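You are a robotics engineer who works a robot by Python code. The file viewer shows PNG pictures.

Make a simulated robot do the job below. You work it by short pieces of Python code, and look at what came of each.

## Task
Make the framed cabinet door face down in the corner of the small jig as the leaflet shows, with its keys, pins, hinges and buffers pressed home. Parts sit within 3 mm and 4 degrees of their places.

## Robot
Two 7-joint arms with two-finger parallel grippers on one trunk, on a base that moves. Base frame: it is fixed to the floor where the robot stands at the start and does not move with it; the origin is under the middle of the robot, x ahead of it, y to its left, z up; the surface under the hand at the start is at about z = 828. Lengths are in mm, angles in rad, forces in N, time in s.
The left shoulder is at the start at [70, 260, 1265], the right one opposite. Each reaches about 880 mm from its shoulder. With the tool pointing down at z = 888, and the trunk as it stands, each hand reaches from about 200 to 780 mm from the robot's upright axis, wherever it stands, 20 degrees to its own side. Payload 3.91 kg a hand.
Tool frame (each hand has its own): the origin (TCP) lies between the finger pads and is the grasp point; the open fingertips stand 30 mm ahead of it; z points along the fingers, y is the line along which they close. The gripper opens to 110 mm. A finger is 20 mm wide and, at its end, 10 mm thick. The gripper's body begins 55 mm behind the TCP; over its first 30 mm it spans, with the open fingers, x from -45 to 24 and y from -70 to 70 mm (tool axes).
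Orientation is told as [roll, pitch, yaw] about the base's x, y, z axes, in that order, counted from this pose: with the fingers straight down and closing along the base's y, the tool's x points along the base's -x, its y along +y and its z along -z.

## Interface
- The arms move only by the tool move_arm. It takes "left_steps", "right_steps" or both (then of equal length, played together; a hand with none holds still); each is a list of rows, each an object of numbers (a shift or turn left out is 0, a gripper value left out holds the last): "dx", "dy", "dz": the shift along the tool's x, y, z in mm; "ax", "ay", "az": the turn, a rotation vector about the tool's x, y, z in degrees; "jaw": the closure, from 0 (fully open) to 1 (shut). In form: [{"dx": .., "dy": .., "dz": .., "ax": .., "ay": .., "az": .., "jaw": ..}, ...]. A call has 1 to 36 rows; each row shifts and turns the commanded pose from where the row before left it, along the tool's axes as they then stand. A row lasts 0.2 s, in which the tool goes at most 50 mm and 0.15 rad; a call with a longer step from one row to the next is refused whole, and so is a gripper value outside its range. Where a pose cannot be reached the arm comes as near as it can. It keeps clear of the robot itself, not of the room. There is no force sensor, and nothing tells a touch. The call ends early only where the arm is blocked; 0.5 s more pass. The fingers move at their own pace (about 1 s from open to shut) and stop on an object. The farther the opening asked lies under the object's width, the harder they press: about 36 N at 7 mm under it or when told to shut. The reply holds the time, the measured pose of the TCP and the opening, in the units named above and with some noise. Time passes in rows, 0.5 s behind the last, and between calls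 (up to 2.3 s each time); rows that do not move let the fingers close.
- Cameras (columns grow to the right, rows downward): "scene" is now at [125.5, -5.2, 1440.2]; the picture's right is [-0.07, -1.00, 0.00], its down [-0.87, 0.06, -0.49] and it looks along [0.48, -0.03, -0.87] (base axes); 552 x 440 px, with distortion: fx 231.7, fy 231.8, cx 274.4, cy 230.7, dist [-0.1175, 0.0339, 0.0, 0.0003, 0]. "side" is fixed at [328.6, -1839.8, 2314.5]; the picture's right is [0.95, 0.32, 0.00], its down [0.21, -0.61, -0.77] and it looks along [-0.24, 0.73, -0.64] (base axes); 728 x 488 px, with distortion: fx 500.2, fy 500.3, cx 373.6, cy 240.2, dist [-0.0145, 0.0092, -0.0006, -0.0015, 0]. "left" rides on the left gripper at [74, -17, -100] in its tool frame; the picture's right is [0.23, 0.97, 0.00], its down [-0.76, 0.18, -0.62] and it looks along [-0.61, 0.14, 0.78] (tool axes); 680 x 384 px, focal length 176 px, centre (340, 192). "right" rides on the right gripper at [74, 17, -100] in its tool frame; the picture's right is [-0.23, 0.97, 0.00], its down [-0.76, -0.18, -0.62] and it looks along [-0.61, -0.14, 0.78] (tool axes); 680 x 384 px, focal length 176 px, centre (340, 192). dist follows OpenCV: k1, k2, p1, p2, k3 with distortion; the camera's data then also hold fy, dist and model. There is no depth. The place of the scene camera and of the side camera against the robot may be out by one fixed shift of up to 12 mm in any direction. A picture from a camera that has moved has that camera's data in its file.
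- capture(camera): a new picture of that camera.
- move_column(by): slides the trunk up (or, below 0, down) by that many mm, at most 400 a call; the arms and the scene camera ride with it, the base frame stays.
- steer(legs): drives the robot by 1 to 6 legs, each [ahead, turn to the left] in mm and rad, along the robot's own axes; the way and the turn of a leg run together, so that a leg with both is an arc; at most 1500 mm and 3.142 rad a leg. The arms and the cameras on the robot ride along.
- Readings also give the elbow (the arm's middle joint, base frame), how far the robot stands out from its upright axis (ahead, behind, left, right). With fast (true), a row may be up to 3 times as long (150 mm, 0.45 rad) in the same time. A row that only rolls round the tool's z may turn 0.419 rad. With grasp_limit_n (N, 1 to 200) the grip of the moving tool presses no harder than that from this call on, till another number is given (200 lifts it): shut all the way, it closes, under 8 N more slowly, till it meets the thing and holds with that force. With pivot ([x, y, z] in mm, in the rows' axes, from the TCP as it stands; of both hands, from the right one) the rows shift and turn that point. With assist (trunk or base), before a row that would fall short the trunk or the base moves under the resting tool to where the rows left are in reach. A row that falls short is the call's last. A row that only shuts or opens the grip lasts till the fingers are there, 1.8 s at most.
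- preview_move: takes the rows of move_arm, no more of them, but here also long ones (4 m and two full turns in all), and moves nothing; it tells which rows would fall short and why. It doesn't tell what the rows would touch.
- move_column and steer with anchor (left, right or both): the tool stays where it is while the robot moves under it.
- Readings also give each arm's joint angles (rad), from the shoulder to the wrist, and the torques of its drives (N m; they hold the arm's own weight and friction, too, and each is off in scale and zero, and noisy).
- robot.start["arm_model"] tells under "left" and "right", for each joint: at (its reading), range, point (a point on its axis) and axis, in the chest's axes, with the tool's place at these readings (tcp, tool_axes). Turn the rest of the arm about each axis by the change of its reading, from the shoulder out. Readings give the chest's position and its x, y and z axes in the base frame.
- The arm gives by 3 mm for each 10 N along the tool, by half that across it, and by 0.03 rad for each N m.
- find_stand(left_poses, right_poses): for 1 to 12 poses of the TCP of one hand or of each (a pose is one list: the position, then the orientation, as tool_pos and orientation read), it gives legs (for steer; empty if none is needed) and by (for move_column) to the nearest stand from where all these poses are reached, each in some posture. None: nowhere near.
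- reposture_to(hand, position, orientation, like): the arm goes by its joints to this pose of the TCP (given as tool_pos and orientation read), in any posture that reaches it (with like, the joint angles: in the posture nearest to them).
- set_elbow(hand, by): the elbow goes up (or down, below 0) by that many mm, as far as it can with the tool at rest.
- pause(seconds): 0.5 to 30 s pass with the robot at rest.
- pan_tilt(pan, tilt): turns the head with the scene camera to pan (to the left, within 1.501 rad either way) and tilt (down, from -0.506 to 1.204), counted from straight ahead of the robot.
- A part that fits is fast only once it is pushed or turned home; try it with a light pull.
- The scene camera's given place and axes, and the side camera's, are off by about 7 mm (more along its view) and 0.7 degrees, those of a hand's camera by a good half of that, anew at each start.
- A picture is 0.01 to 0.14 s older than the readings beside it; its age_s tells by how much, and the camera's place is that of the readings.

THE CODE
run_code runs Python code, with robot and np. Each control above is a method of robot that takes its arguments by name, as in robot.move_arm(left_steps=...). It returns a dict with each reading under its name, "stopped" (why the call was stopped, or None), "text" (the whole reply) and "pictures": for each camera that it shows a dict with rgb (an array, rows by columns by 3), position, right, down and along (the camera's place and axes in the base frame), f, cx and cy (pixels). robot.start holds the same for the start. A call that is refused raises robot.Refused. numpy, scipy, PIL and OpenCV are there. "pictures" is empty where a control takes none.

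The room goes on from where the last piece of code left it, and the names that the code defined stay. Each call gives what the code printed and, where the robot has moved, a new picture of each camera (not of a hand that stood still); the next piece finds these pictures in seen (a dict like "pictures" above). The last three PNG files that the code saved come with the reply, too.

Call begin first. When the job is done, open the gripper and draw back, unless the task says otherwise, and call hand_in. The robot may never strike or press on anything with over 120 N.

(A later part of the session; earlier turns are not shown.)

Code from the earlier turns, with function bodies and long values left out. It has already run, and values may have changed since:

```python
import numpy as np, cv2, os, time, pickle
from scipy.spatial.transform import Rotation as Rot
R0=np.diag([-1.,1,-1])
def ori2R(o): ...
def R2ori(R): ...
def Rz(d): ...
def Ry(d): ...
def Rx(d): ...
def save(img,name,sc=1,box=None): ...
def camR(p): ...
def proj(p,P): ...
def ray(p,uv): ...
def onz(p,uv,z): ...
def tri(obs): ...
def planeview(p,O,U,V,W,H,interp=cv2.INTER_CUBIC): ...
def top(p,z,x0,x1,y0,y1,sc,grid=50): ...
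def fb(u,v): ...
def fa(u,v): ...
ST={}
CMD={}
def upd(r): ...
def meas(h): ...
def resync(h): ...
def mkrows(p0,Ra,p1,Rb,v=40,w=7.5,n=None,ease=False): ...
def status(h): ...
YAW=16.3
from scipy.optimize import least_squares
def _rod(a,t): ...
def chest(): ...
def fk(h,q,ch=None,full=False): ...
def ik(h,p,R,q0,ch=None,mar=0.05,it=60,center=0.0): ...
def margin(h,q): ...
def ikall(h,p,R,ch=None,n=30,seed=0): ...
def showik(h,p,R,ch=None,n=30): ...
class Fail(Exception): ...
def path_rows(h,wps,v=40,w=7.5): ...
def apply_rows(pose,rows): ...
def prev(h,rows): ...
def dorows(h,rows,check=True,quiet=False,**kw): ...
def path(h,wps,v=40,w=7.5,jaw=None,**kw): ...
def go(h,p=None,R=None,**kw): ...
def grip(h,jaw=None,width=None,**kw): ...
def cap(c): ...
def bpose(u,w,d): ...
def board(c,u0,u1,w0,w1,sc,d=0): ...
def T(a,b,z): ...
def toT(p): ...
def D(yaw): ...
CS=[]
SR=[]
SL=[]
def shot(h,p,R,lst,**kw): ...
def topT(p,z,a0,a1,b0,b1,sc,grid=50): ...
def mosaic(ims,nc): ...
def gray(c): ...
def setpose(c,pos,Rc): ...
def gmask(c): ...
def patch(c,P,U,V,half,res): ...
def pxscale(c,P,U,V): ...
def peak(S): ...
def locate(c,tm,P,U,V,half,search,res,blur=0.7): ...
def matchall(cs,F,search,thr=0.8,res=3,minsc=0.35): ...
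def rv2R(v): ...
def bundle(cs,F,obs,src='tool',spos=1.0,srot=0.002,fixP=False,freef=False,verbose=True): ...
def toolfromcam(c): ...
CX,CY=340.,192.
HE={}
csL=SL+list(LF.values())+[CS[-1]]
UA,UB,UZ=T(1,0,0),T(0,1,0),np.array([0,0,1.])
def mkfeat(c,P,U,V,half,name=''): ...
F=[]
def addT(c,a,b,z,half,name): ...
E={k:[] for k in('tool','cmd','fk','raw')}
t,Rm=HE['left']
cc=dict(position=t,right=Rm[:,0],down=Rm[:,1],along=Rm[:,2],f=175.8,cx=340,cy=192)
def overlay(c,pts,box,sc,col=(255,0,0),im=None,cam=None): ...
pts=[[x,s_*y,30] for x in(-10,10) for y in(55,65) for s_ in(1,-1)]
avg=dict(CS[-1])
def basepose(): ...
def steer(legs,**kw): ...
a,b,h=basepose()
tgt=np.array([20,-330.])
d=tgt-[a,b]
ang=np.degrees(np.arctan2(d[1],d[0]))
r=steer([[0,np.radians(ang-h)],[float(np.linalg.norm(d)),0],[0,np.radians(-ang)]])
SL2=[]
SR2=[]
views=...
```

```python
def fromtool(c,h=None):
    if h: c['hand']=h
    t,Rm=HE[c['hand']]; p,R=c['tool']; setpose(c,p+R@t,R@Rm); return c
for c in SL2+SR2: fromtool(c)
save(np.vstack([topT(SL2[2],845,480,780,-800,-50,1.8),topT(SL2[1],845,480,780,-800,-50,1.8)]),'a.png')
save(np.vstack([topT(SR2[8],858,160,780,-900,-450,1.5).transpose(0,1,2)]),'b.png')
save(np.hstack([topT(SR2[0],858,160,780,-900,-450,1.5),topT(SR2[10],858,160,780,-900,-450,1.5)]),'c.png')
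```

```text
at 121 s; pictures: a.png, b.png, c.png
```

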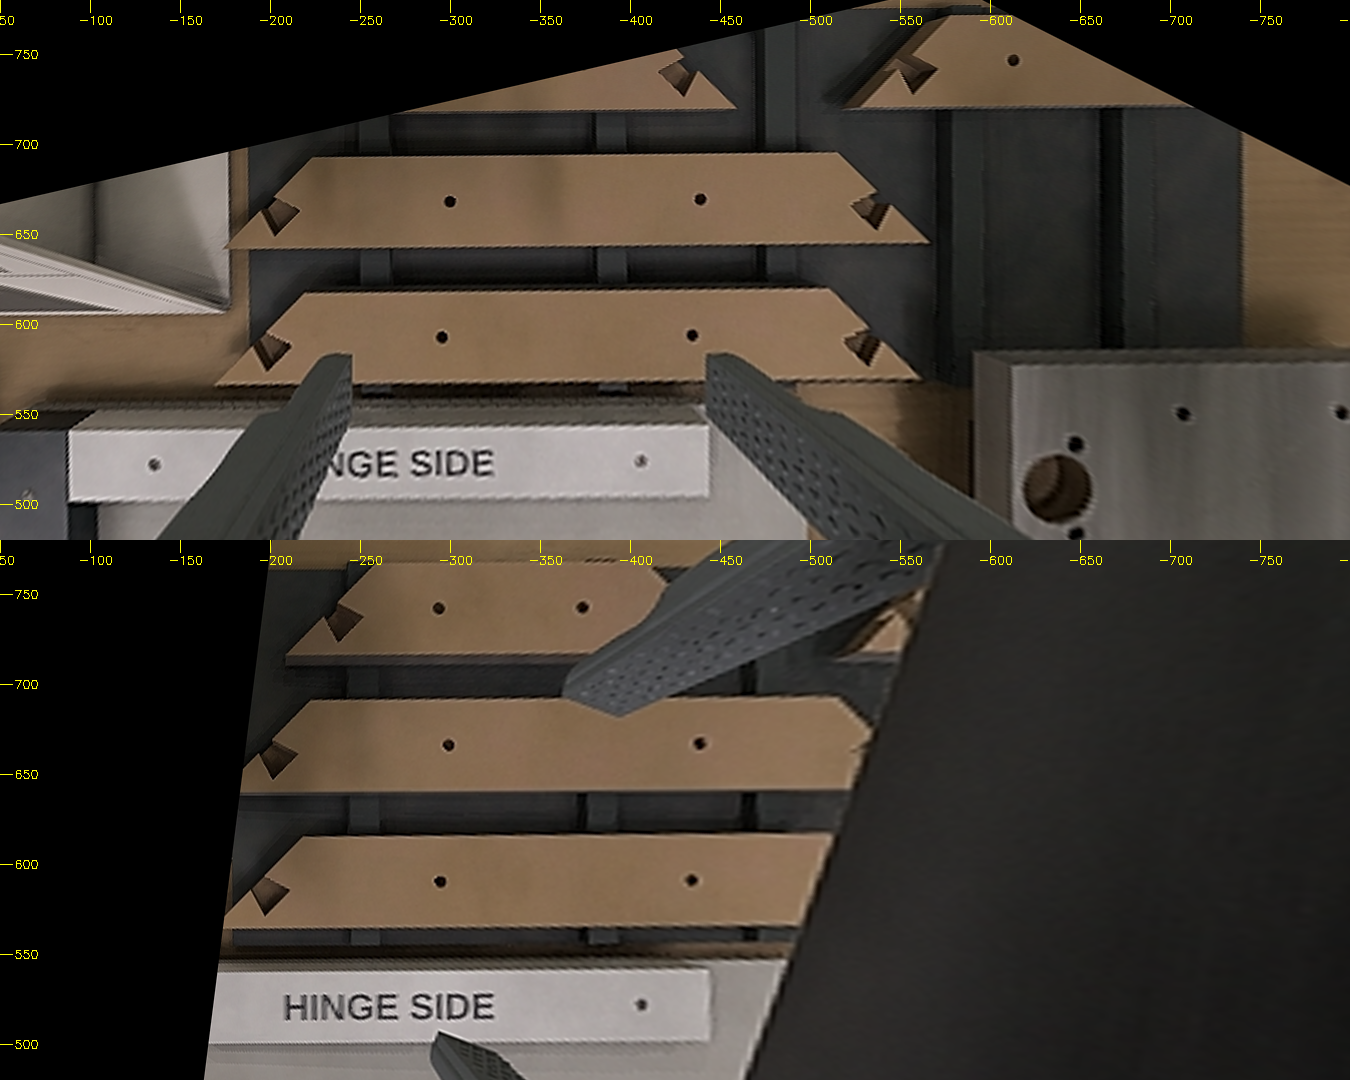

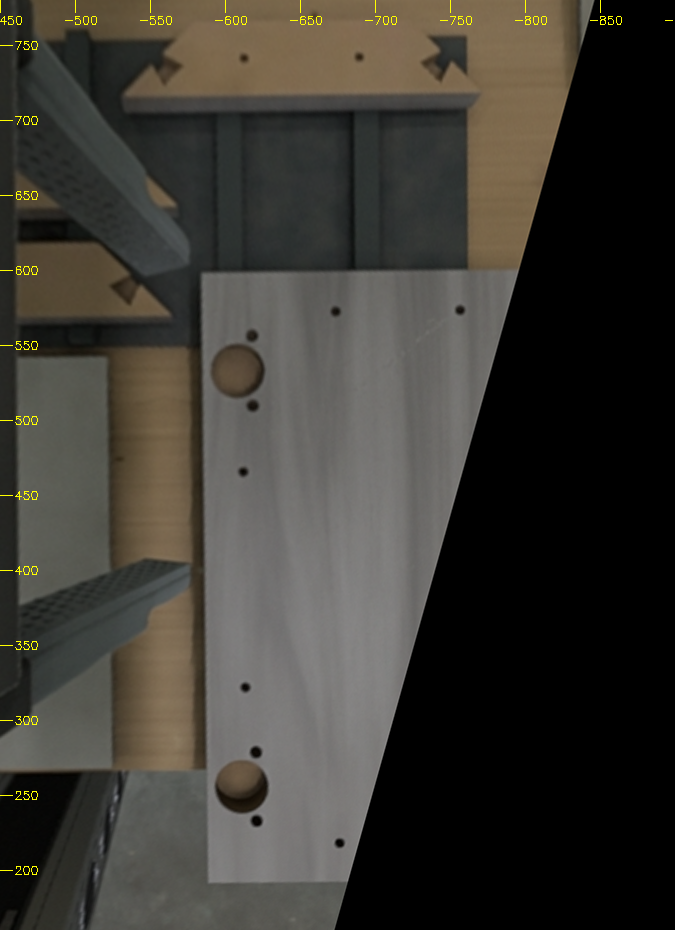

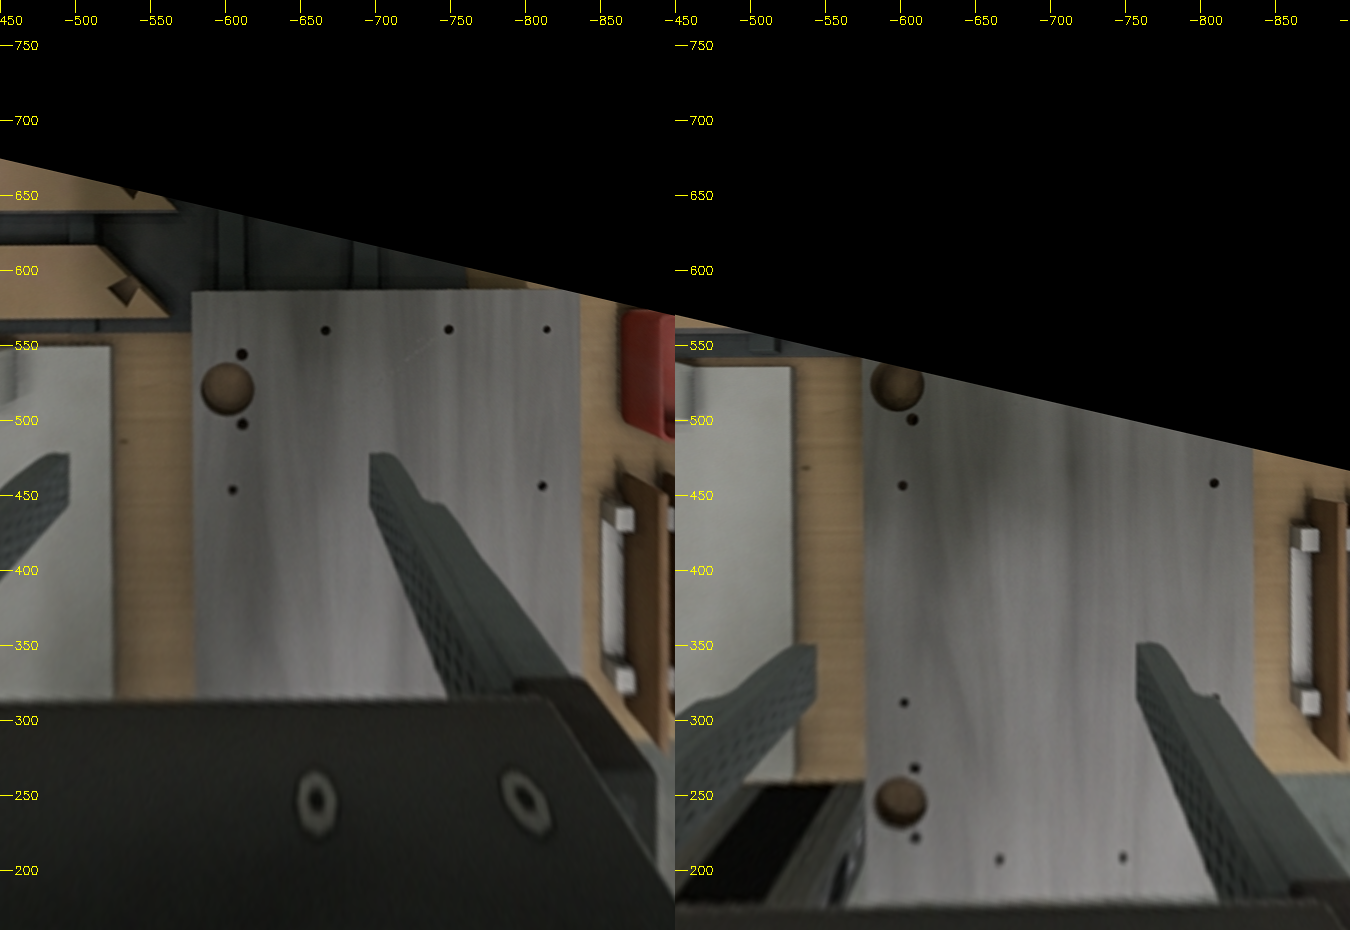

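```python
def disk(d,half,res=3,sign=-1):
    n=int(round(half*res)); g=np.arange(-n,n+1)/res; r=np.hypot(*np.meshgrid(g,g))
    return (100+sign*80*np.clip((d/2-r)*res+.5,0,1)).astype(np.float32)
def addhole(a,b,z,name,d=6,half=7): F.append(dict(P=T(a,b,z),U=-UB,V=-UA,half=half,name=name,tm=disk(d,half)))
for n,a,b in[('r1L',591,-295),('r1R',592,-434),('r2L',667,-299),('r2R',668,-438.5),('r3L',742,-294),('r3R',743,-373),('r4L',745,-611),('r4R',746,-690)]: addhole(a,b,842,n)
addhole(522,-406,845.7,'wscrewR',5,6)
c=SL2[3]
for b in(-225,-250,-275,-305): addT(c,521,b,845.7,12,'txt')
for n,a,b in[('p_cF',457,-608),('p_cN',318,-610),('p_F1',562,-669),('p_F2',562.5,-749),('p_oF',459,-808),('p_oN',320,-809),('p_N1',216,-670),('p_N2',217,-750)]: addhole(a,b,866,n)
allc=csL+SL2+SR2+SR[:5]
for c in SR[:5]: fromtool(c,'right')
obs=matchall(allc,F,13,thr=0.85); e=bundle(allc,F,obs,spos=0.6,srot=0.001)
for n,a,b,d in[('p_bF',563,-812,5),('p_bN',217,-814,5),('p_dF1',546.5,-615,8),('p_dF2',501.5,-615,8),('p_dN1',275,-617,8),('p_dN2',230,-617,8)]: addhole(a,b,866,n,d,6)
obs=matchall(allc,F,7,thr=0.85); e=bundle(allc,F,obs,spos=0.6,srot=0.001)
obs=matchall(allc,F,2.5,thr=0.85); e=bundle(allc,F,obs,spos=0.6,srot=0.001)
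for f in F:
    if f['name']!='lf': print(f['name'],np.round(toT(f['P']),2),f['n'])
for i,c in enumerate(allc):
    p,R=toolfromcam(c); print(c['hand'],(obs[:,0]==i).sum(),np.round(p-c['tool'][0],1),np.round(p-c['cmd'][0],1),np.round(Rot.from_matrix(R@c['tool'][1].T).as_rotvec(degrees=True),2))
```

```text
left t [ 69.683 -20.649 -93.252] rv [-32.444 -25.448  74.046] f 175.80000582063178 sd [0.167 0.172 0.321 0.087 0.081 0.093 0.001]
right t [ 74.479  21.459 -99.005] rv [-27.795 -34.28   98.762] f 175.8000048161917 sd [0.292 0.27  0.404 0.129 0.185 0.117 0.001]
obs 688 median px 0.05949704221840682 inl 0.9883720930232558
left t [ 69.661 -20.629 -93.315] rv [-32.441 -25.447  74.05 ] f 175.80000636549843 sd [0.165 0.169 0.316 0.083 0.079 0.09  0.001]
right t [ 74.484  21.396 -99.039] rv [-27.797 -34.27   98.766] f 175.8000106321154 sd [0.245 0.22  0.383 0.092 0.144 0.103 0.001]
obs 739 median px 0.06096168738747541 inl 0.9972936400541272
left t [ 69.668 -20.634 -93.321] rv [-32.443 -25.446  74.049] f 175.80000579542676 sd [0.165 0.169 0.316 0.083 0.08  0.091 0.001]
right t [ 74.482  21.403 -99.049] rv [-27.795 -34.269  98.765] f 175.80001052342055 sd [0.245 0.22  0.383 0.092 0.144 0.104 0.001]
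obs 738 median px 0.06062885704578752 inl 0.9986449864498645
h2far [512.73  64.11 848.95] 13
h2near [469.41  75.41 849.19] 11
bscrewfar [503.89 -66.68 846.36] 10
wscrewL [ 520.78 -136.3   846.36] 15
key0 [466.91 109.09 838.23] 6
h1far [511.41 153.66 848.87] 8
h1near [466.45 157.35 848.71] 7
buf1 [482.19 213.22 847.48] 4
knot [404.73 -32.33 820.57] 9
r1L [ 590.79 -295.23  844.02] 10
r1R [ 591.82 -435.22  843.9 ] 9
r2L [ 666.74 -299.55  844.  ] 10
r2R [ 667.89 -439.71  843.9 ] 9
r3L [ 742.73 -293.91  843.98] 6
r3R [ 743.32 -374.24  844.19] 5
r4L [ 745.36 -614.07  844.29] 6
r4R [ 746.09 -694.23  844.07] 4
wscrewR [ 523.12 -405.69  846.25] 12
txt [ 521.75 -225.42  846.72] 9
txt [ 521.72 -250.3   846.75] 11
txt [ 521.69 -275.25  846.72] 13
txt [ 521.57 -305.33  846.61] 10
p_cF [ 458.37 -610.93  864.67] 7
p_cN [ 318.23 -611.82  864.75] 5
p_F1 [ 561.32 -670.71  864.78] 5
p_F2 [ 561.89 -750.88  864.72] 3
p_oF [ 459.72 -812.58  864.19] 3
p_oN [ 319.05 -814.73  863.35] 2
p_N1 [ 216.5  -672.86  865.13] 3
p_N2 [ 217.97 -753.03  865.64] 1
p_bF [ 561.9  -814.76  864.8 ] 3
p_bN [ 218.71 -816.13  866.41] 1
p_dF1 [ 545.99 -616.71  864.79] 11
p_dF2 [ 500.76 -617.18  864.69] 9
p_dN1 [ 275.89 -618.58  864.8 ] 6
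p_dN2 [ 230.74 -618.86  864.84] 5
left 39 [ 0.8 -0.2  0.6] [ 0.6 -0.4  0.9] [ 0.03 -0.   -0.04]
left 24 [-0.4 -0.9 -0.3] [1.  2.4 0.2] [ 0.   -0.02 -0.06]
left 32 [-0.4  0.8 -0.8] [-0.2  0.4 -0.1] [ 0.03  0.05 -0.01]
left 6 [-0.4  0.5  0. ] [-1.  -0.2  1.6] [ 0.02  0.02 -0.04]
left 10 [-0.1  0.2  0.8] [-1.4  0.3 -1.6] [0.   0.   0.05]
left 19 [ 0.1  0.2 -0.3] [-1.9 -1.3  0.2] [-0.05 -0.    0.12]
left 26 [ 0.3 -0.2  0.1] [-1.2 -1.1 -0.6] [ 0.06  0.01 -0.04]
left 1 [-0.2 -0.3  0.2] [-1.9 -1.6 -0.7] [-0.01  0.   -0.01]
left 28 [-0.8 -0.3  0.2] [ 0.4 -0.5 -0.4] [-0.05 -0.05 -0.  ]
left 35 [ 0.1  0.7 -0.3] [ 1.4  1.4 -0.8] [-0.01 -0.01 -0.01]
left 42 [ 0.4 -0.4 -0.1] [-0.5 -0.4 -0.5] [ 0.05  0.01 -0.04]
left 43 [ 0.1 -0.7 -0.6] [-0.  -0.4  0.7] [-0.05  0.02  0.03]
left 24 [-0.8  0.6 -0.4] [ 0.5 -0.8 -0.7] [-0.01  0.02  0.01]
left 25 [-0.4  1.   0.8] [-0.2  0.7  0.4] [-0.   -0.06  0.06]
left 39 [ 0.3 -0.  -0.5] [-1.   0.7  0.2] [-0.   -0.06  0.05]
left 37 [0.3 0.2 0. ] [-0.8  0.9 -0.1] [-0.04 -0.02  0.04]
left 32 [ 0.5 -0.5  0.5] [-0.9  0.2  1.6] [-0.   -0.03  0.04]
left 45 [ 0.8  0.3 -0.1] [ 0.  -0.9  0.1] [-0.02 -0.    0.  ]
left 9 [ 0.7  0.8 -0.4] [-0.1  0.8 -1.3] [ 0.01 -0.01  0.01]
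left 9 [ 0.2 -0.2 -0.5] [-2.3  2.6 -0.6] [-0.01  0.01  0.03]
left 9 [-1.3 -0.1  0.2] [-1.3  1.3 -1.5] [ 0.01  0.04 -0.01]
left 9 [ 0.5  0.2 -0. ] [-2.5 -0.3 -1. ] [ 0.04  0.01 -0.09]
left 11 [-0.6 -0.6 -0.2] [-2.3  1.4 -0.5] [-0.02  0.03 -0.05]
left 7 [-0.2 -0.1  1. ] [-3.7 -0.8 -0.4] [-0.01 -0.03  0.01]
left 14 [0.4 0.  0.3] [-3.2 -0.6  0.7] [ 0.03 -0.02 -0.01]
left 7 [ 0.  -0.4 -0. ] [ 0.3  2.4 -1.6] [ 0.03  0.01 -0.02]
right 13 [-0.2  1.3  0.6] [ 0.1  2.1 -3.1] [ 0.05 -0.01  0.03]
right 9 [ 1.1  0.4 -0.2] [-0.5  1.3 -1.1] [-0.02 -0.03 -0.04]
right 10 [ 0.1 -1.2  0.6] [-0.8  2.4 -0.3] [-0.04 -0.02  0.02]
right 3 [-0.1  1.2 -0.2] [-1.9  1.1  0.1] [0.02 0.   0.01]
right 10 [-0.2 -0.   0.6] [-0.1  0.9 -1.3] [-0.03 -0.01 -0.  ]
right 10 [-0.   0.4 -0.1] [-0.5  0.9 -0.7] [0.   0.02 0.04]
right 29 [-0.2 -0.6  0.5] [-1.2  1.1 -0.4] [-0.01  0.03  0.  ]
right 4 [ 0.2 -0.3 -0. ] [-0.7  0.3 -0.4] [ 0.    0.   -0.01]
right 11 [-0.9  0.5 -0.1] [-0.6  1.2  0.8] [0.01 0.02 0.  ]
right 18 [-0.  -0.4 -0.2] [-0.7  1.1 -0.3] [ 0.    0.03 -0.  ]
right 7 [0.8 0.5 0.3] [1.  3.8 1.3] [ 0.01 -0.01 -0.01]
right 8 [ 0.1 -0.8 -0.6] [-0.4 -1.  -0.7] [-0.09  0.01  0.03]
right 8 [-0.3 -0.8 -0.2] [-0.8 -0.6 -0.7] [-0.02  0.   -0.07]
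right 6 [ 0.3 -0.9 -0.2] [ 1.  -0.2  0.7] [-0.02 -0.01  0.01]
right 8 [-0.7  0.3 -0.7] [-1.  -0.9 -1. ] [-0.    0.04  0.03]
right 2 [ 0.2 -0.2 -0.4] [-0.9 -1.4  2.1] [-0.05  0.02 -0.03]
at 121 s; pictures: none, as the robot has not moved
```

```python
YAW=16.8; TY=Rz(YAW); UA,UB=T(1,0,0),T(0,1,0)
FN={f['name']:f for f in F}
for f in F:
    if f['name']!='lf': print(f['name'],np.round(toT(f['P']),2),end='; ')
def merged(cs,z,a0,a1,b0,b1,sc,grid=10,pw=4,gain=1.0):
    W=int((b1-b0)*sc);H=int((a1-a0)*sc); acc=np.zeros((H,W,3)); ws=np.zeros((H,W))
    u,v=np.meshgrid(np.arange(W),np.arange(H)); X=T(a1,b1,z)-u[...,None]*UB/sc-v[...,None]*UA/sc
    for c in cs:
        m=np.nan_to_num(proj(c,X),nan=-100).astype(np.float32)
        ok=cv2.remap(gmask(c),m[...,0],m[...,1],cv2.INTER_NEAREST)
        if ok.max()==0: continue
        w=ok*pxscale(c,X[H//2,W//2],UA,UB)**pw
        acc+=cv2.remap(c['rgb'],m[...,0],m[...,1],cv2.INTER_CUBIC)*w[...,None]; ws+=w
    im=np.clip(gain*acc/np.maximum(ws,1e-9)[...,None],0,255).astype(np.uint8)
    if grid: ticks(im,a0,a1,b0,b1,sc,grid)
    return im
def ticks(im,a0,a1,b0,b1,sc,grid):
    for x in range(int(np.ceil(a0/grid))*grid,int(a1)+1,grid):
        v=int(round((a1-x)*sc)); cv2.line(im,(0,v),(8,v),(255,255,0),1); cv2.putText(im,str(x),(10,v+4),0,0.35,(255,255,0),1)
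    for y in range(int(np.ceil(b0/grid))*grid,int(b1)+1,grid):
        u=int(round((b1-y)*sc)); cv2.line(im,(u,0),(u,8),(255,255,0),1); cv2.putText(im,str(y),(u-12,20),0,0.35,(255,255,0),1)
L=SL+SL2
save(mosaic([merged(L,846.3,480,550,-120,-40,8),merged(L,846.3,480,550,-480,-400,8),merged(L,846.3,240,310,-120,-40,8),merged(SL2,844,555,625,-250,-170,8)],2),'a.png')
save(np.hstack([topT(SL2[6],846.3,230,560,-140,0,3,10),topT(SL2[6],826,230,560,-140,0,3,10),topT(SL2[5],826,230,560,-140,0,3,10)]),'b.png')
```

```text
h2far [513.27  59.63 848.95]; h2near [470.05  71.32 849.19]; bscrewfar [503.29 -71.07 846.36]; wscrewL [ 519.58 -140.84  846.36]; key0 [467.85 105.01 838.23]; h1far [512.73 149.19 848.87]; h1near [467.81 153.27 848.71]; buf1 [484.04 209.   847.48]; knot [404.43 -35.86 820.57]; r1L [ 588.2  -300.37  844.02]; r1R [ 588.   -440.37  843.9 ]; r2L [ 664.11 -305.35  844.  ]; r2R [ 664.03 -445.52  843.9 ]; r3L [ 740.13 -300.38  843.98]; r3R [ 740.02 -380.71  844.19]; r4L [ 739.97 -620.55  844.29]; r4R [ 740.01 -700.72  844.07]; wscrewR [ 519.56 -410.24  846.25]; txt [ 519.77 -229.96  846.72]; txt [ 519.52 -254.85  846.75]; txt [ 519.27 -279.79  846.72]; txt [ 518.89 -309.87  846.61]; p_cF [ 453.02 -614.9   864.67]; p_cN [ 312.88 -614.58  864.75]; p_F1 [ 555.45 -675.58  864.78]; p_F2 [ 555.32 -755.76  864.72]; p_oF [ 452.61 -816.56  864.19]; p_oN [ 311.93 -817.49  863.35]; p_N1 [ 210.62 -674.72  865.13]; p_N2 [ 211.39 -754.91  865.64]; p_bF [ 554.77 -819.64  864.8 ]; p_bN [ 211.58 -818.01  866.41]; p_dF1 [ 540.59 -621.45  864.79]; p_dF2 [ 495.35 -621.52  864.69]; p_dN1 [ 270.48 -620.96  864.8 ]; p_dN2 [ 225.33 -620.85  864.84];
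at 121 s; pictures: a.png, b.png
```

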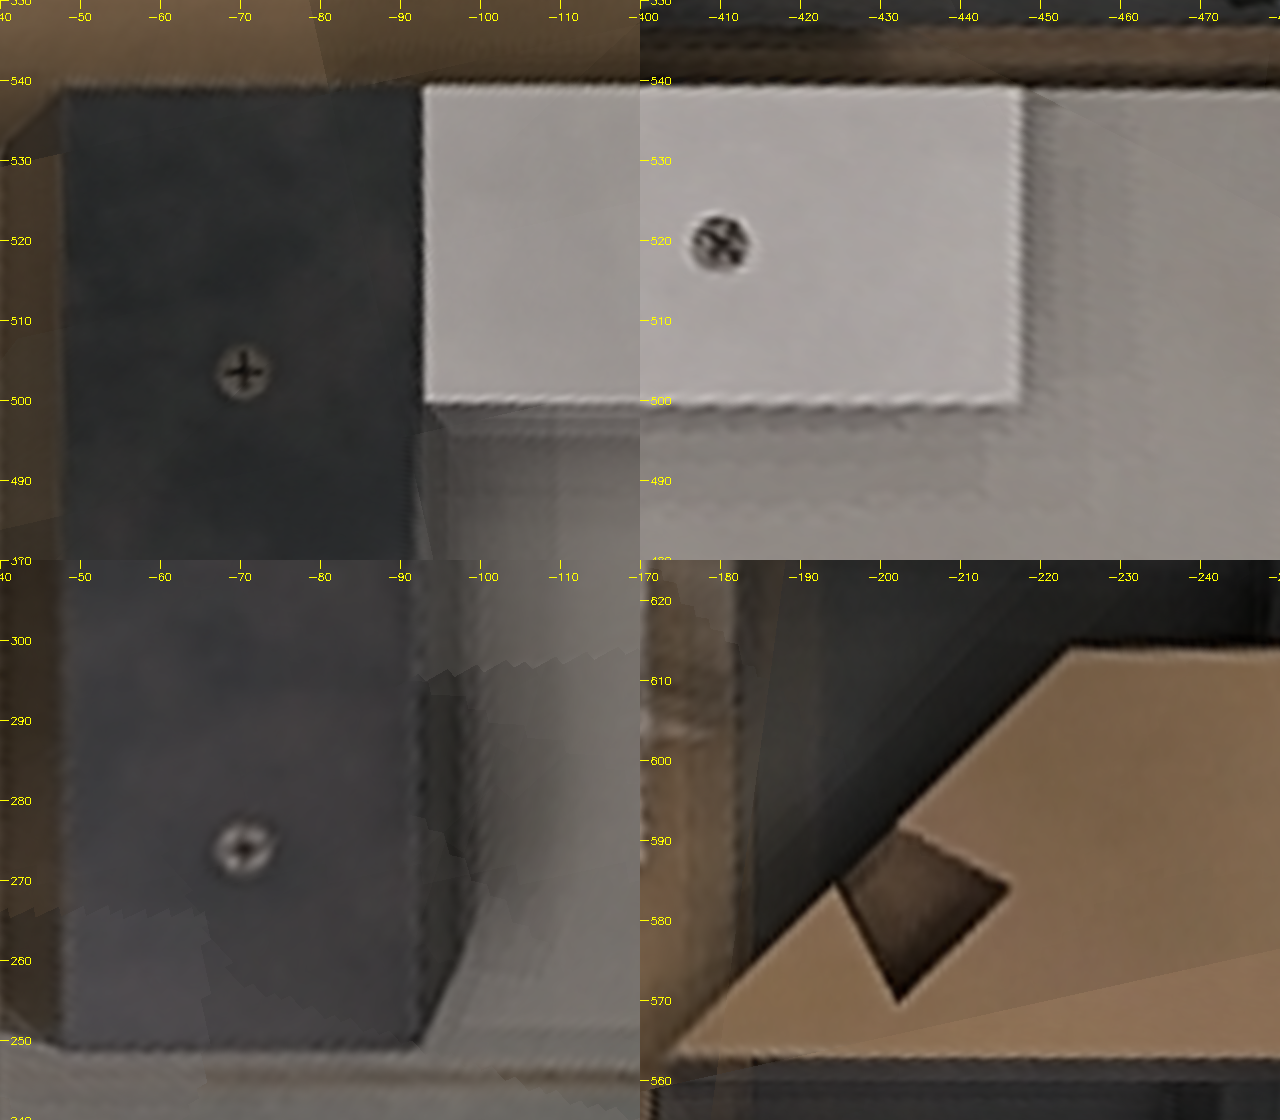

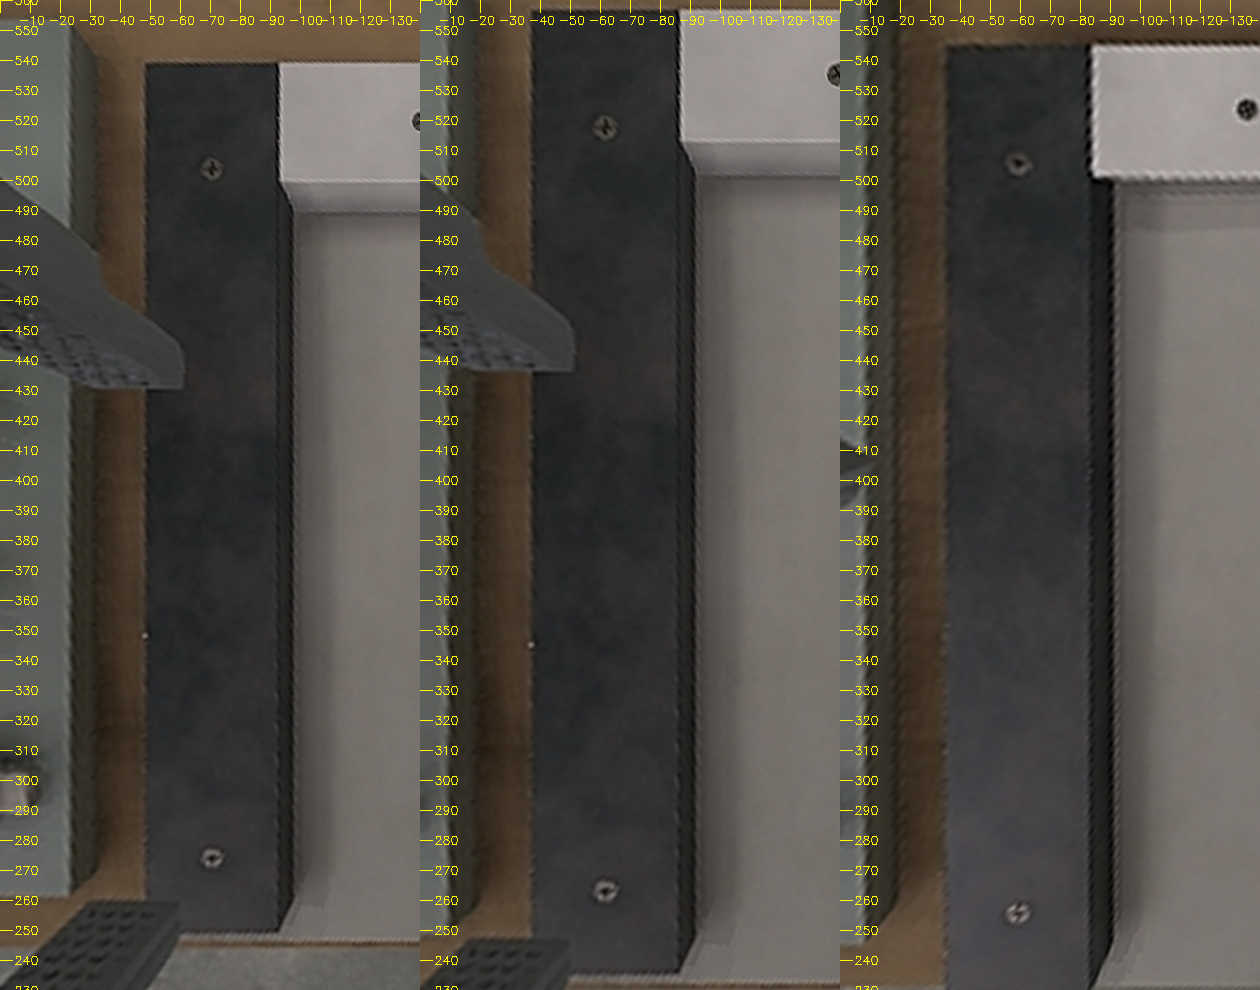

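```python
A=SL2+SR2
save(mosaic([merged(A,844,630,700,-250,-170,8),merged(A,844,630,700,-580,-500,8),merged(A,844,705,775,-285,-205,8),merged(A,844,705,775,-480,-400,8)],2),'a.png')
def front(c,a,b0,b1,z0,z1,sc,grid=10):
    im=planeview(c,T(a,b1,z1),-UB/sc,-UZ/sc,int((b1-b0)*sc),int((z1-z0)*sc)).copy(); ticks(im,z0,z1,b0,b1,sc,grid); return im
save(np.vstack([front(SR2[8],715,-800,-520,810,860,5),front(SR[1],715,-800,-520,810,860,5),front(SR[5],186,-860,-580,810,880,5) if 'tool' in SR[5] and fromtool(SR[5],'right') else None]),'b.png')
```

```text
at 121 s; pictures: a.png, b.png
```

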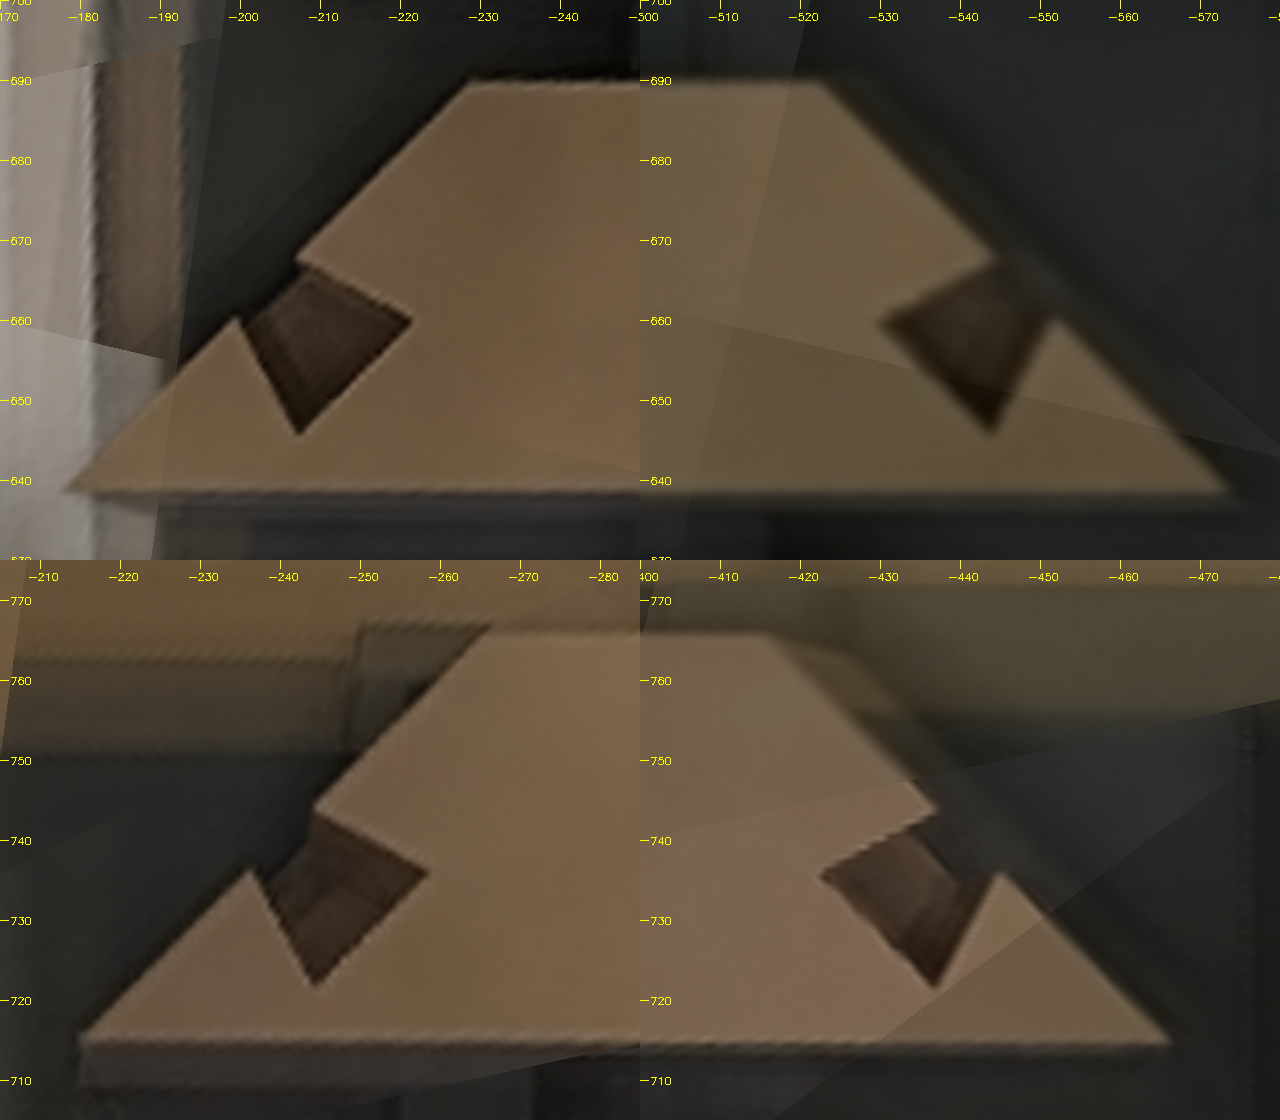

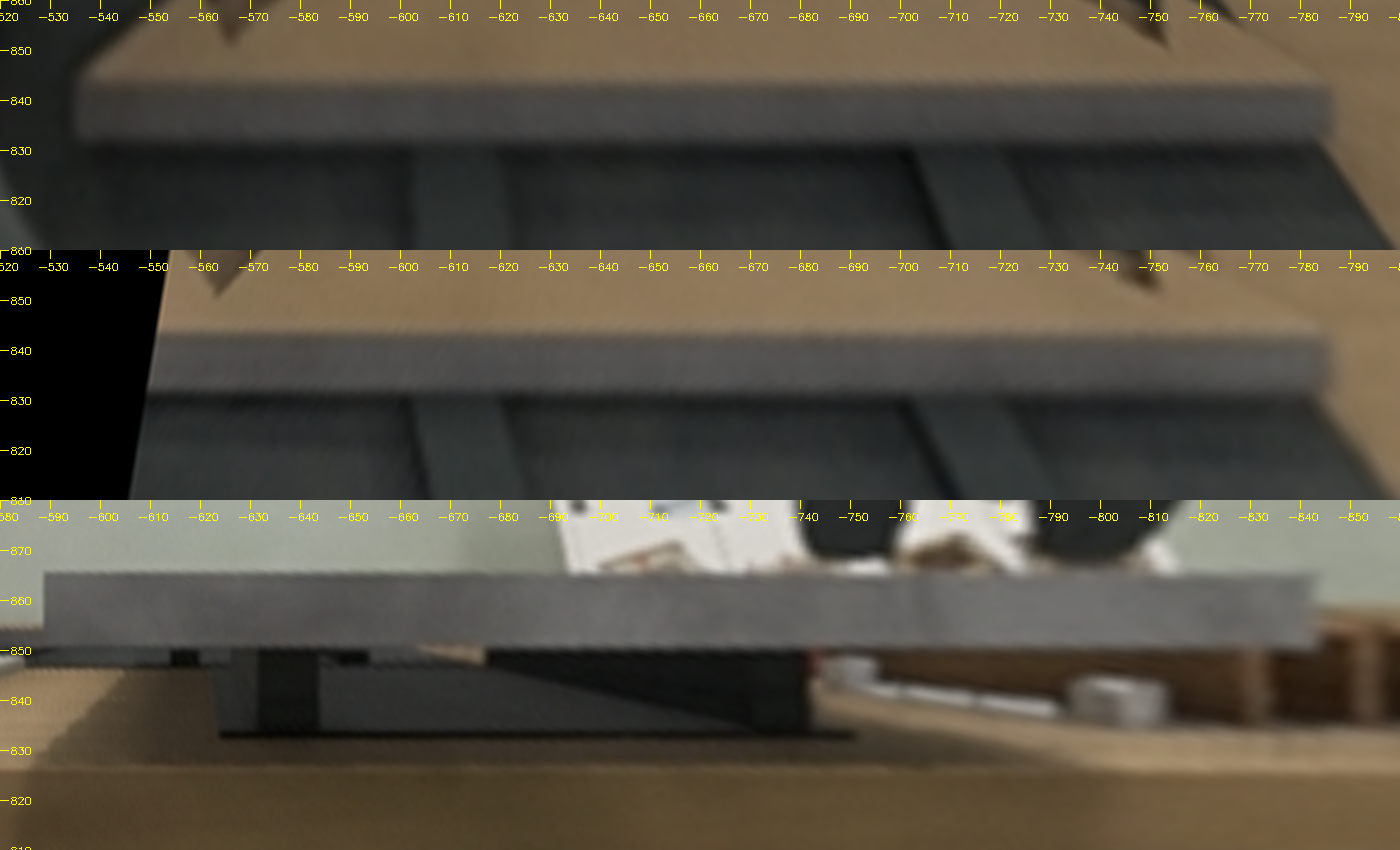

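```python
lib6 = r'''
def pnp(c,feats,search=2.5,thr=0.85,spos=0.55,srot=0.001,spx=0.12):
    obs=matchall([c],feats,search,thr=thr)
    c['nobs']=len(obs)
    if len(obs)==0: return c
    P=np.array([feats[int(j)]['P'] for j in obs[:,1]]); uv=obs[:,2:4]
    t,Rm=HE[c['hand']]; p0,Rt0=c['tool']
    sig=np.array([np.hypot(spx,0.1*pxscale(c,feats[int(j)]['P'],feats[int(j)]['U'],feats[int(j)]['V'])) for j in obs[:,1]])[:,None]
    def cam(x):
        Rt=rv2R(x[3:]/200)@Rt0; return p0+x[:3]+Rt@t,Rt@Rm
    def res(x):
        C,Rc=cam(x); X=(P-C)@Rc
        return np.r_[((X[:,:2]/X[:,2:]*175.8+[CX,CY]-uv)/sig).ravel(),x[:3]/spos,x[3:]/200/srot]
    x=least_squares(res,np.zeros(6),loss='soft_l1',f_scale=2).x
    setpose(c,*cam(x)); c['res']=np.abs(res(x)[:-6]).max(); c['seen']=[feats[int(j)]['name'] for j in obs[:,1]]
    return c
def active(): return [f for f in F if f.get('on',True)]
def off(*names):
    for f in F:
        if any(f['name'].startswith(n) for n in names): f['on']=False
def look(h,wait=0.0):
    if wait: upd(robot.pause(seconds=wait))
    c=cap(h); fromtool(c,h); pnp(c,active()); c['true']=toolfromcam(c); c['t']=ST['clock']; HIST.append(c); return c
def tyaw(R):
    x=TY.T@R@R0.T; return np.degrees(np.arctan2(x[1,0],x[0,0]))
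def rep(c):
    p,R=c['true']; pc,Rc=c['cmd']
    return f"true {np.round(toT(p),2)} yaw {tyaw(R):.2f} -cmd {np.round(toT(p-pc),2)} {np.round(toT(Rot.from_matrix(R@Rc.T).as_rotvec(degrees=True)),2)} -read {np.round(toT(p-c['tool'][0]),2)} n {c['nobs']} w {c['w']}"
'''
open('lib6.py','w').write(lib6); exec(lib6)
HIST=[]
c=SL2[6]
addT(c,274,-70.5,846.3,6,'bscrewnear'); addT(c,539,-93,846.3,5,'junc')
F[-1]['on']=False
addT(SL2[3],499.6,-447.5,846.3,5,'wcorner'); F[-1]['on']=False
for a,b in[(364,20),(427,20),(364,78),(425,78)]: pass
Fs=[f for f in F if f.get('on',True)]
obs=matchall(allc,Fs,2.5,thr=0.85); e=bundle(allc,Fs,obs,spos=0.55,srot=0.001); print(toT(F[-3]['P']),F[-3]['n'])
FN={f['name']:f for f in F}
go('left',T(480,-250,920),D(-180))
print(rep(look('left')))
for i in range(3): print(rep(look('left',0.5)))
for d in [(0.4,0,0)]*4+[(-0.4,0,0)]*4+[(0,0.4,0)]*4+[(0,-0.4,0)]*4:
    go('left',CMD['left'][0]+T(*d),quiet=True,check=False); print(d,rep(look('left')))
```

```text
left t [ 69.669 -20.643 -93.326] rv [-32.447 -25.441  74.052] f 175.80000652757673 sd [0.155 0.158 0.293 0.079 0.079 0.087 0.001]
right t [ 74.495  21.407 -99.082] rv [-27.797 -34.271  98.766] f 175.80001116106465 sd [0.234 0.208 0.359 0.091 0.143 0.1   0.001]
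obs 740 median px 0.06023329025189855 inl 0.9986486486486487
[273.65  -70.3   846.285] 3
left t=122.6 pos [ 529.3 -102.4  918.7] ori [  -0.1   -0.1 -163.2] w 110.0 err [-2.5 -1.8 -1.3] rot [0.1 0.1 0. ] q [1.665, 0.15, -2.033, 1.838, -1.117, -0.023, 0.094]
true [ 477.17 -251.66  919.07] yaw -179.98 -cmd [-2.83 -1.66 -0.93] [0.26 0.1  0.02] -read [ 0.06 -0.64  0.37] n 9 w 110.0
true [ 477.03 -250.96  919.32] yaw 179.99 -cmd [-2.97 -0.96 -0.68] [ 0.09 -0.01 -0.01] -read [-0.07 -0.26  0.42] n 9 w 110.0
true [ 477.04 -250.54  919.42] yaw 180.00 -cmd [-2.96 -0.54 -0.58] [ 0.08 -0.   -0.  ] -read [0.1  0.01 0.42] n 9 w 110.0
true [ 477.   -250.4   919.39] yaw -179.99 -cmd [-3.   -0.4  -0.61] [ 0.07 -0.01  0.01] -read [0.13 0.02 0.39] n 9 w 110.0
(0.4, 0, 0) true [ 478.16 -249.53  919.34] yaw 179.99 -cmd [-2.24  0.47 -0.66] [ 0.07 -0.03 -0.01] -read [-0.    0.44 -0.26] n 9 w 110.0
(0.4, 0, 0) true [ 478.54 -248.69  919.25] yaw -179.99 -cmd [-2.26  1.31 -0.75] [ 0.06 -0.01  0.01] -read [0.19 0.29 1.35] n 8 w 110.0
(0.4, 0, 0) true [ 479.68 -248.78  917.89] yaw -179.97 -cmd [-1.52  1.22 -2.11] [ 0.07 -0.03  0.03] -read [ 0.23  0.01 -0.11] n 9 w 110.0
(0.4, 0, 0) true [ 479.95 -247.99  918.66] yaw -179.99 -cmd [-1.65  2.01 -1.34] [ 0.08 -0.03  0.01] -read [-0.13 -0.57  0.56] n 9 w 110.0
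(-0.4, 0, 0) true [ 479.12 -247.94  918.64] yaw 179.98 -cmd [-2.08  2.06 -1.36] [ 0.07 -0.01 -0.02] -read [-0.2   0.61  0.34] n 9 w 110.0
(-0.4, 0, 0) true [ 479.07 -247.85  918.61] yaw 179.99 -cmd [-1.73  2.15 -1.39] [ 0.07 -0.02 -0.01] -read [-0.28  0.6   0.31] n 9 w 110.0
(-0.4, 0, 0) true [ 478.31 -247.86  918.51] yaw 179.99 -cmd [-2.09  2.14 -1.49] [ 0.07  0.   -0.01] -read [-0.81 -0.73 -0.69] n 9 w 110.0
(-0.4, 0, 0) true [ 478.22 -247.9   918.47] yaw 179.99 -cmd [-1.78  2.1  -1.53] [ 0.07 -0.   -0.01] -read [-0.88 -0.67 -0.73] n 9 w 110.0
(0, 0.4, 0) true [ 478.22 -247.91  918.47] yaw 179.99 -cmd [-1.78  1.69 -1.53] [ 0.08 -0.   -0.01] -read [-0.88 -0.69 -0.73] n 9 w 110.0
(0, 0.4, 0) true [ 478.24 -247.94  918.48] yaw 179.99 -cmd [-1.76  1.26 -1.52] [ 0.07 -0.   -0.01] -read [-0.85 -0.72 -0.72] n 9 w 110.0
(0, 0.4, 0) true [ 478.49 -247.28  918.4 ] yaw -179.99 -cmd [-1.51  1.52 -1.6 ] [ 0.07 -0.02  0.01] -read [ 0.14 -0.39  0.2 ] n 9 w 110.0
(0, 0.4, 0) true [ 478.45 -247.06  918.31] yaw 179.99 -cmd [-1.55  1.34 -1.69] [ 0.07 -0.01 -0.01] -read [ 0.09 -0.16  0.21] n 9 w 110.0
(0, -0.4, 0) true [ 478.45 -247.05  918.3 ] yaw -180.00 -cmd [-1.55  1.75 -1.7 ] [ 0.07 -0.01  0.  ] -read [ 0.09 -0.16  0.2 ] n 9 w 110.0
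(0, -0.4, 0) true [ 478.67 -247.14  919.05] yaw -180.00 -cmd [-1.33  2.06 -0.95] [0.05 0.01 0.  ] -read [ 0.06  0.98 -0.55] n 8 w 110.0
(0, -0.4, 0) true [ 477.89 -247.18  919.19] yaw 179.99 -cmd [-2.11  2.42 -0.81] [ 0.06  0.01 -0.01] -read [-0.05  0.75 -0.81] n 8 w 110.0
(0, -0.4, 0) true [ 477.83 -248.35  918.94] yaw -180.00 -cmd [-2.17  1.65 -1.06] [ 0.08 -0.01  0.  ] -read [0.4  1.29 0.74] n 9 w 110.0
at 131 s; pictures: scene, left, side
```

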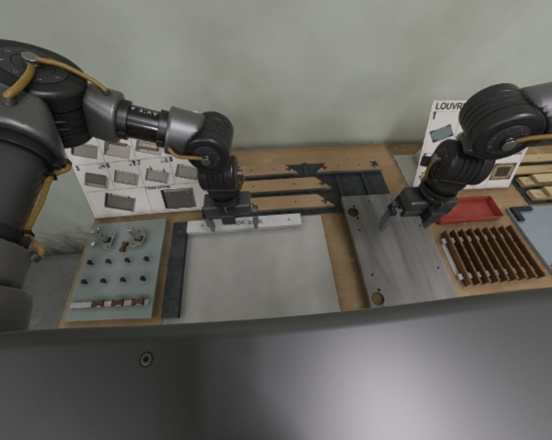

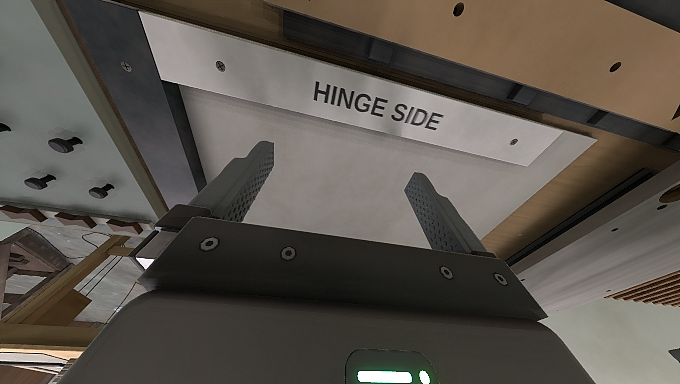

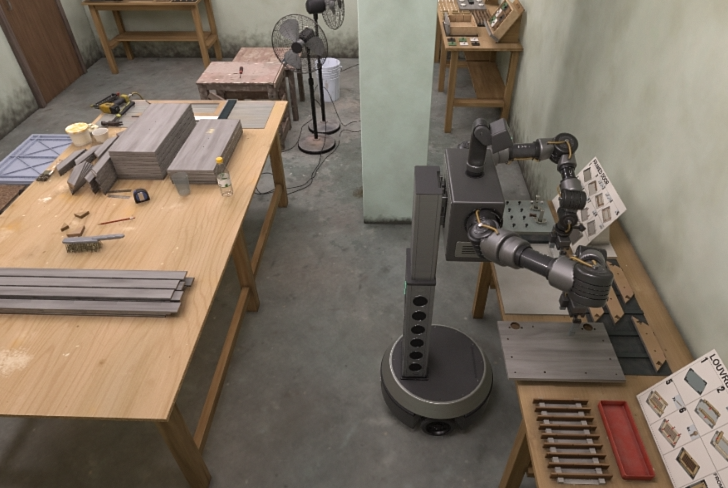

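```python
def e_(c): return np.round(toT(c['true'][0]-c['cmd'][0]),2)
print('rest'); 
for i in range(5): c=look('left',1.0); print(e_(c),c['q'],toT(ST['chest position']))
print('updown')
for d in [(0,0,-4),(0,0,4)]*4:
    go('left',CMD['left'][0]+T(*d),quiet=True,check=False); c=look('left'); c2=look('left',0.6); print(d,e_(c),e_(c2),c2['q'],toT(ST['chest position']))
print('slow')
for d in [(0,0,-4),(0,0,4)]*3:
    go('left',CMD['left'][0]+T(*d),quiet=True,check=False,v=0.5); c=look('left'); c2=look('left',0.6); print(d,e_(c),e_(c2),c2['q'],toT(ST['chest position']))
print('zero rows')
for i in range(4):
    dorows('left',[dict(dx=0.0)]*2,check=False,quiet=True); c=look('left'); print(e_(c),c['q'])
```

```text
rest
[-2.18  1.64 -1.03] [1.663, 0.159, -2.033, 1.84, -1.115, -0.026, 0.089] [  21.317 -329.003 1268.   ]
[-2.16  1.64 -1.01] [1.663, 0.159, -2.033, 1.84, -1.115, -0.026, 0.089] [  21.317 -329.003 1268.   ]
[-2.16  1.62 -1.01] [1.663, 0.159, -2.033, 1.84, -1.115, -0.026, 0.089] [  21.317 -329.003 1268.   ]
[-2.17  1.62 -1.01] [1.663, 0.159, -2.033, 1.84, -1.115, -0.026, 0.089] [  21.317 -329.003 1268.   ]
[-2.17  1.62 -1.02] [1.663, 0.159, -2.033, 1.84, -1.115, -0.026, 0.089] [  21.317 -329.003 1268.   ]
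updown
(0, 0, -4) [-1.87  2.45 -1.36] [-1.9   2.6  -1.21] [1.655, 0.159, -2.039, 1.834, -1.112, -0.033, 0.084] [  21.317 -329.003 1268.   ]
(0, 0, 4) [-1.68  2.39 -1.72] [-1.69  2.2  -1.77] [1.67, 0.154, -2.053, 1.84, -1.098, -0.023, 0.091] [  20.044 -328.723 1270.1  ]
(0, 0, -4) [-1.35  3.34 -1.35] [-1.41  3.07 -1.1 ] [1.665, 0.155, -2.056, 1.834, -1.094, -0.028, 0.086] [  20.169 -328.657 1270.1  ]
(0, 0, 4) [-2.42  1.68 -0.79] [-2.34  1.98 -1.1 ] [1.672, 0.154, -2.049, 1.841, -1.1, -0.024, 0.093] [  20.044 -328.723 1270.1  ]
(0, 0, -4) [-2.25  0.97 -1.68] [-2.22  0.85 -1.35] [1.663, 0.15, -2.053, 1.833, -1.096, -0.03, 0.089] [  20.264 -328.685 1270.1  ]
(0, 0, 4) [-1.99  0.64 -1.02] [-2.04  0.79 -1.37] [1.67, 0.152, -2.047, 1.838, -1.101, -0.023, 0.093] [  20.073 -328.628 1270.1  ]
(0, 0, -4) [-1.7   1.72 -1.36] [-1.82  1.49 -1.33] [1.662, 0.152, -2.053, 1.833, -1.098, -0.03, 0.087] [  20.169 -328.657 1270.1  ]
(0, 0, 4) [-1.63  1.19 -1.02] [-1.66  1.38 -1.32] [1.67, 0.154, -2.047, 1.838, -1.101, -0.023, 0.091] [  20.073 -328.628 1270.1  ]
slow
(0, 0, -4) [-1.98  2.12 -2.42] [-1.94  1.96 -2.35] [1.66, 0.154, -2.053, 1.833, -1.098, -0.031, 0.086] [  20.169 -328.657 1270.1  ]
(0, 0, 4) [-0.99  2.07 -1.66] [-0.91  2.09 -1.64] [1.669, 0.155, -2.047, 1.836, -1.103, -0.023, 0.087] [  20.169 -328.657 1270.1  ]
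(0, 0, -4) [-1.83  1.82 -1.57] [-1.77  1.74 -1.46] [1.66, 0.154, -2.049, 1.833, -1.1, -0.031, 0.086] [  20.169 -328.657 1270.1  ]
(0, 0, 4) [-1.94  2.18 -1.67] [-1.7   2.   -1.81] [1.667, 0.155, -2.046, 1.838, -1.105, -0.026, 0.089] [  20.169 -328.657 1270.1  ]
(0, 0, -4) [-1.26  2.66 -1.53] [-1.22  2.68 -1.51] [1.66, 0.155, -2.049, 1.833, -1.101, -0.031, 0.082] [  20.169 -328.657 1270.1  ]
(0, 0, 4) [-1.65  1.76 -2.53] [-1.68  1.96 -2.49] [1.665, 0.155, -2.044, 1.836, -1.105, -0.026, 0.087] [  20.169 -328.657 1270.1  ]
zero rows
[-1.71  1.96 -2.53] [1.665, 0.155, -2.044, 1.836, -1.105, -0.026, 0.087]
[-1.72  1.95 -2.55] [1.665, 0.155, -2.046, 1.836, -1.105, -0.026, 0.087]
[-1.7   1.95 -2.52] [1.665, 0.155, -2.044, 1.836, -1.105, -0.026, 0.087]
[-1.7   1.95 -2.53] [1.665, 0.155, -2.044, 1.836, -1.105, -0.026, 0.087]
at 162 s; pictures: scene, side
```

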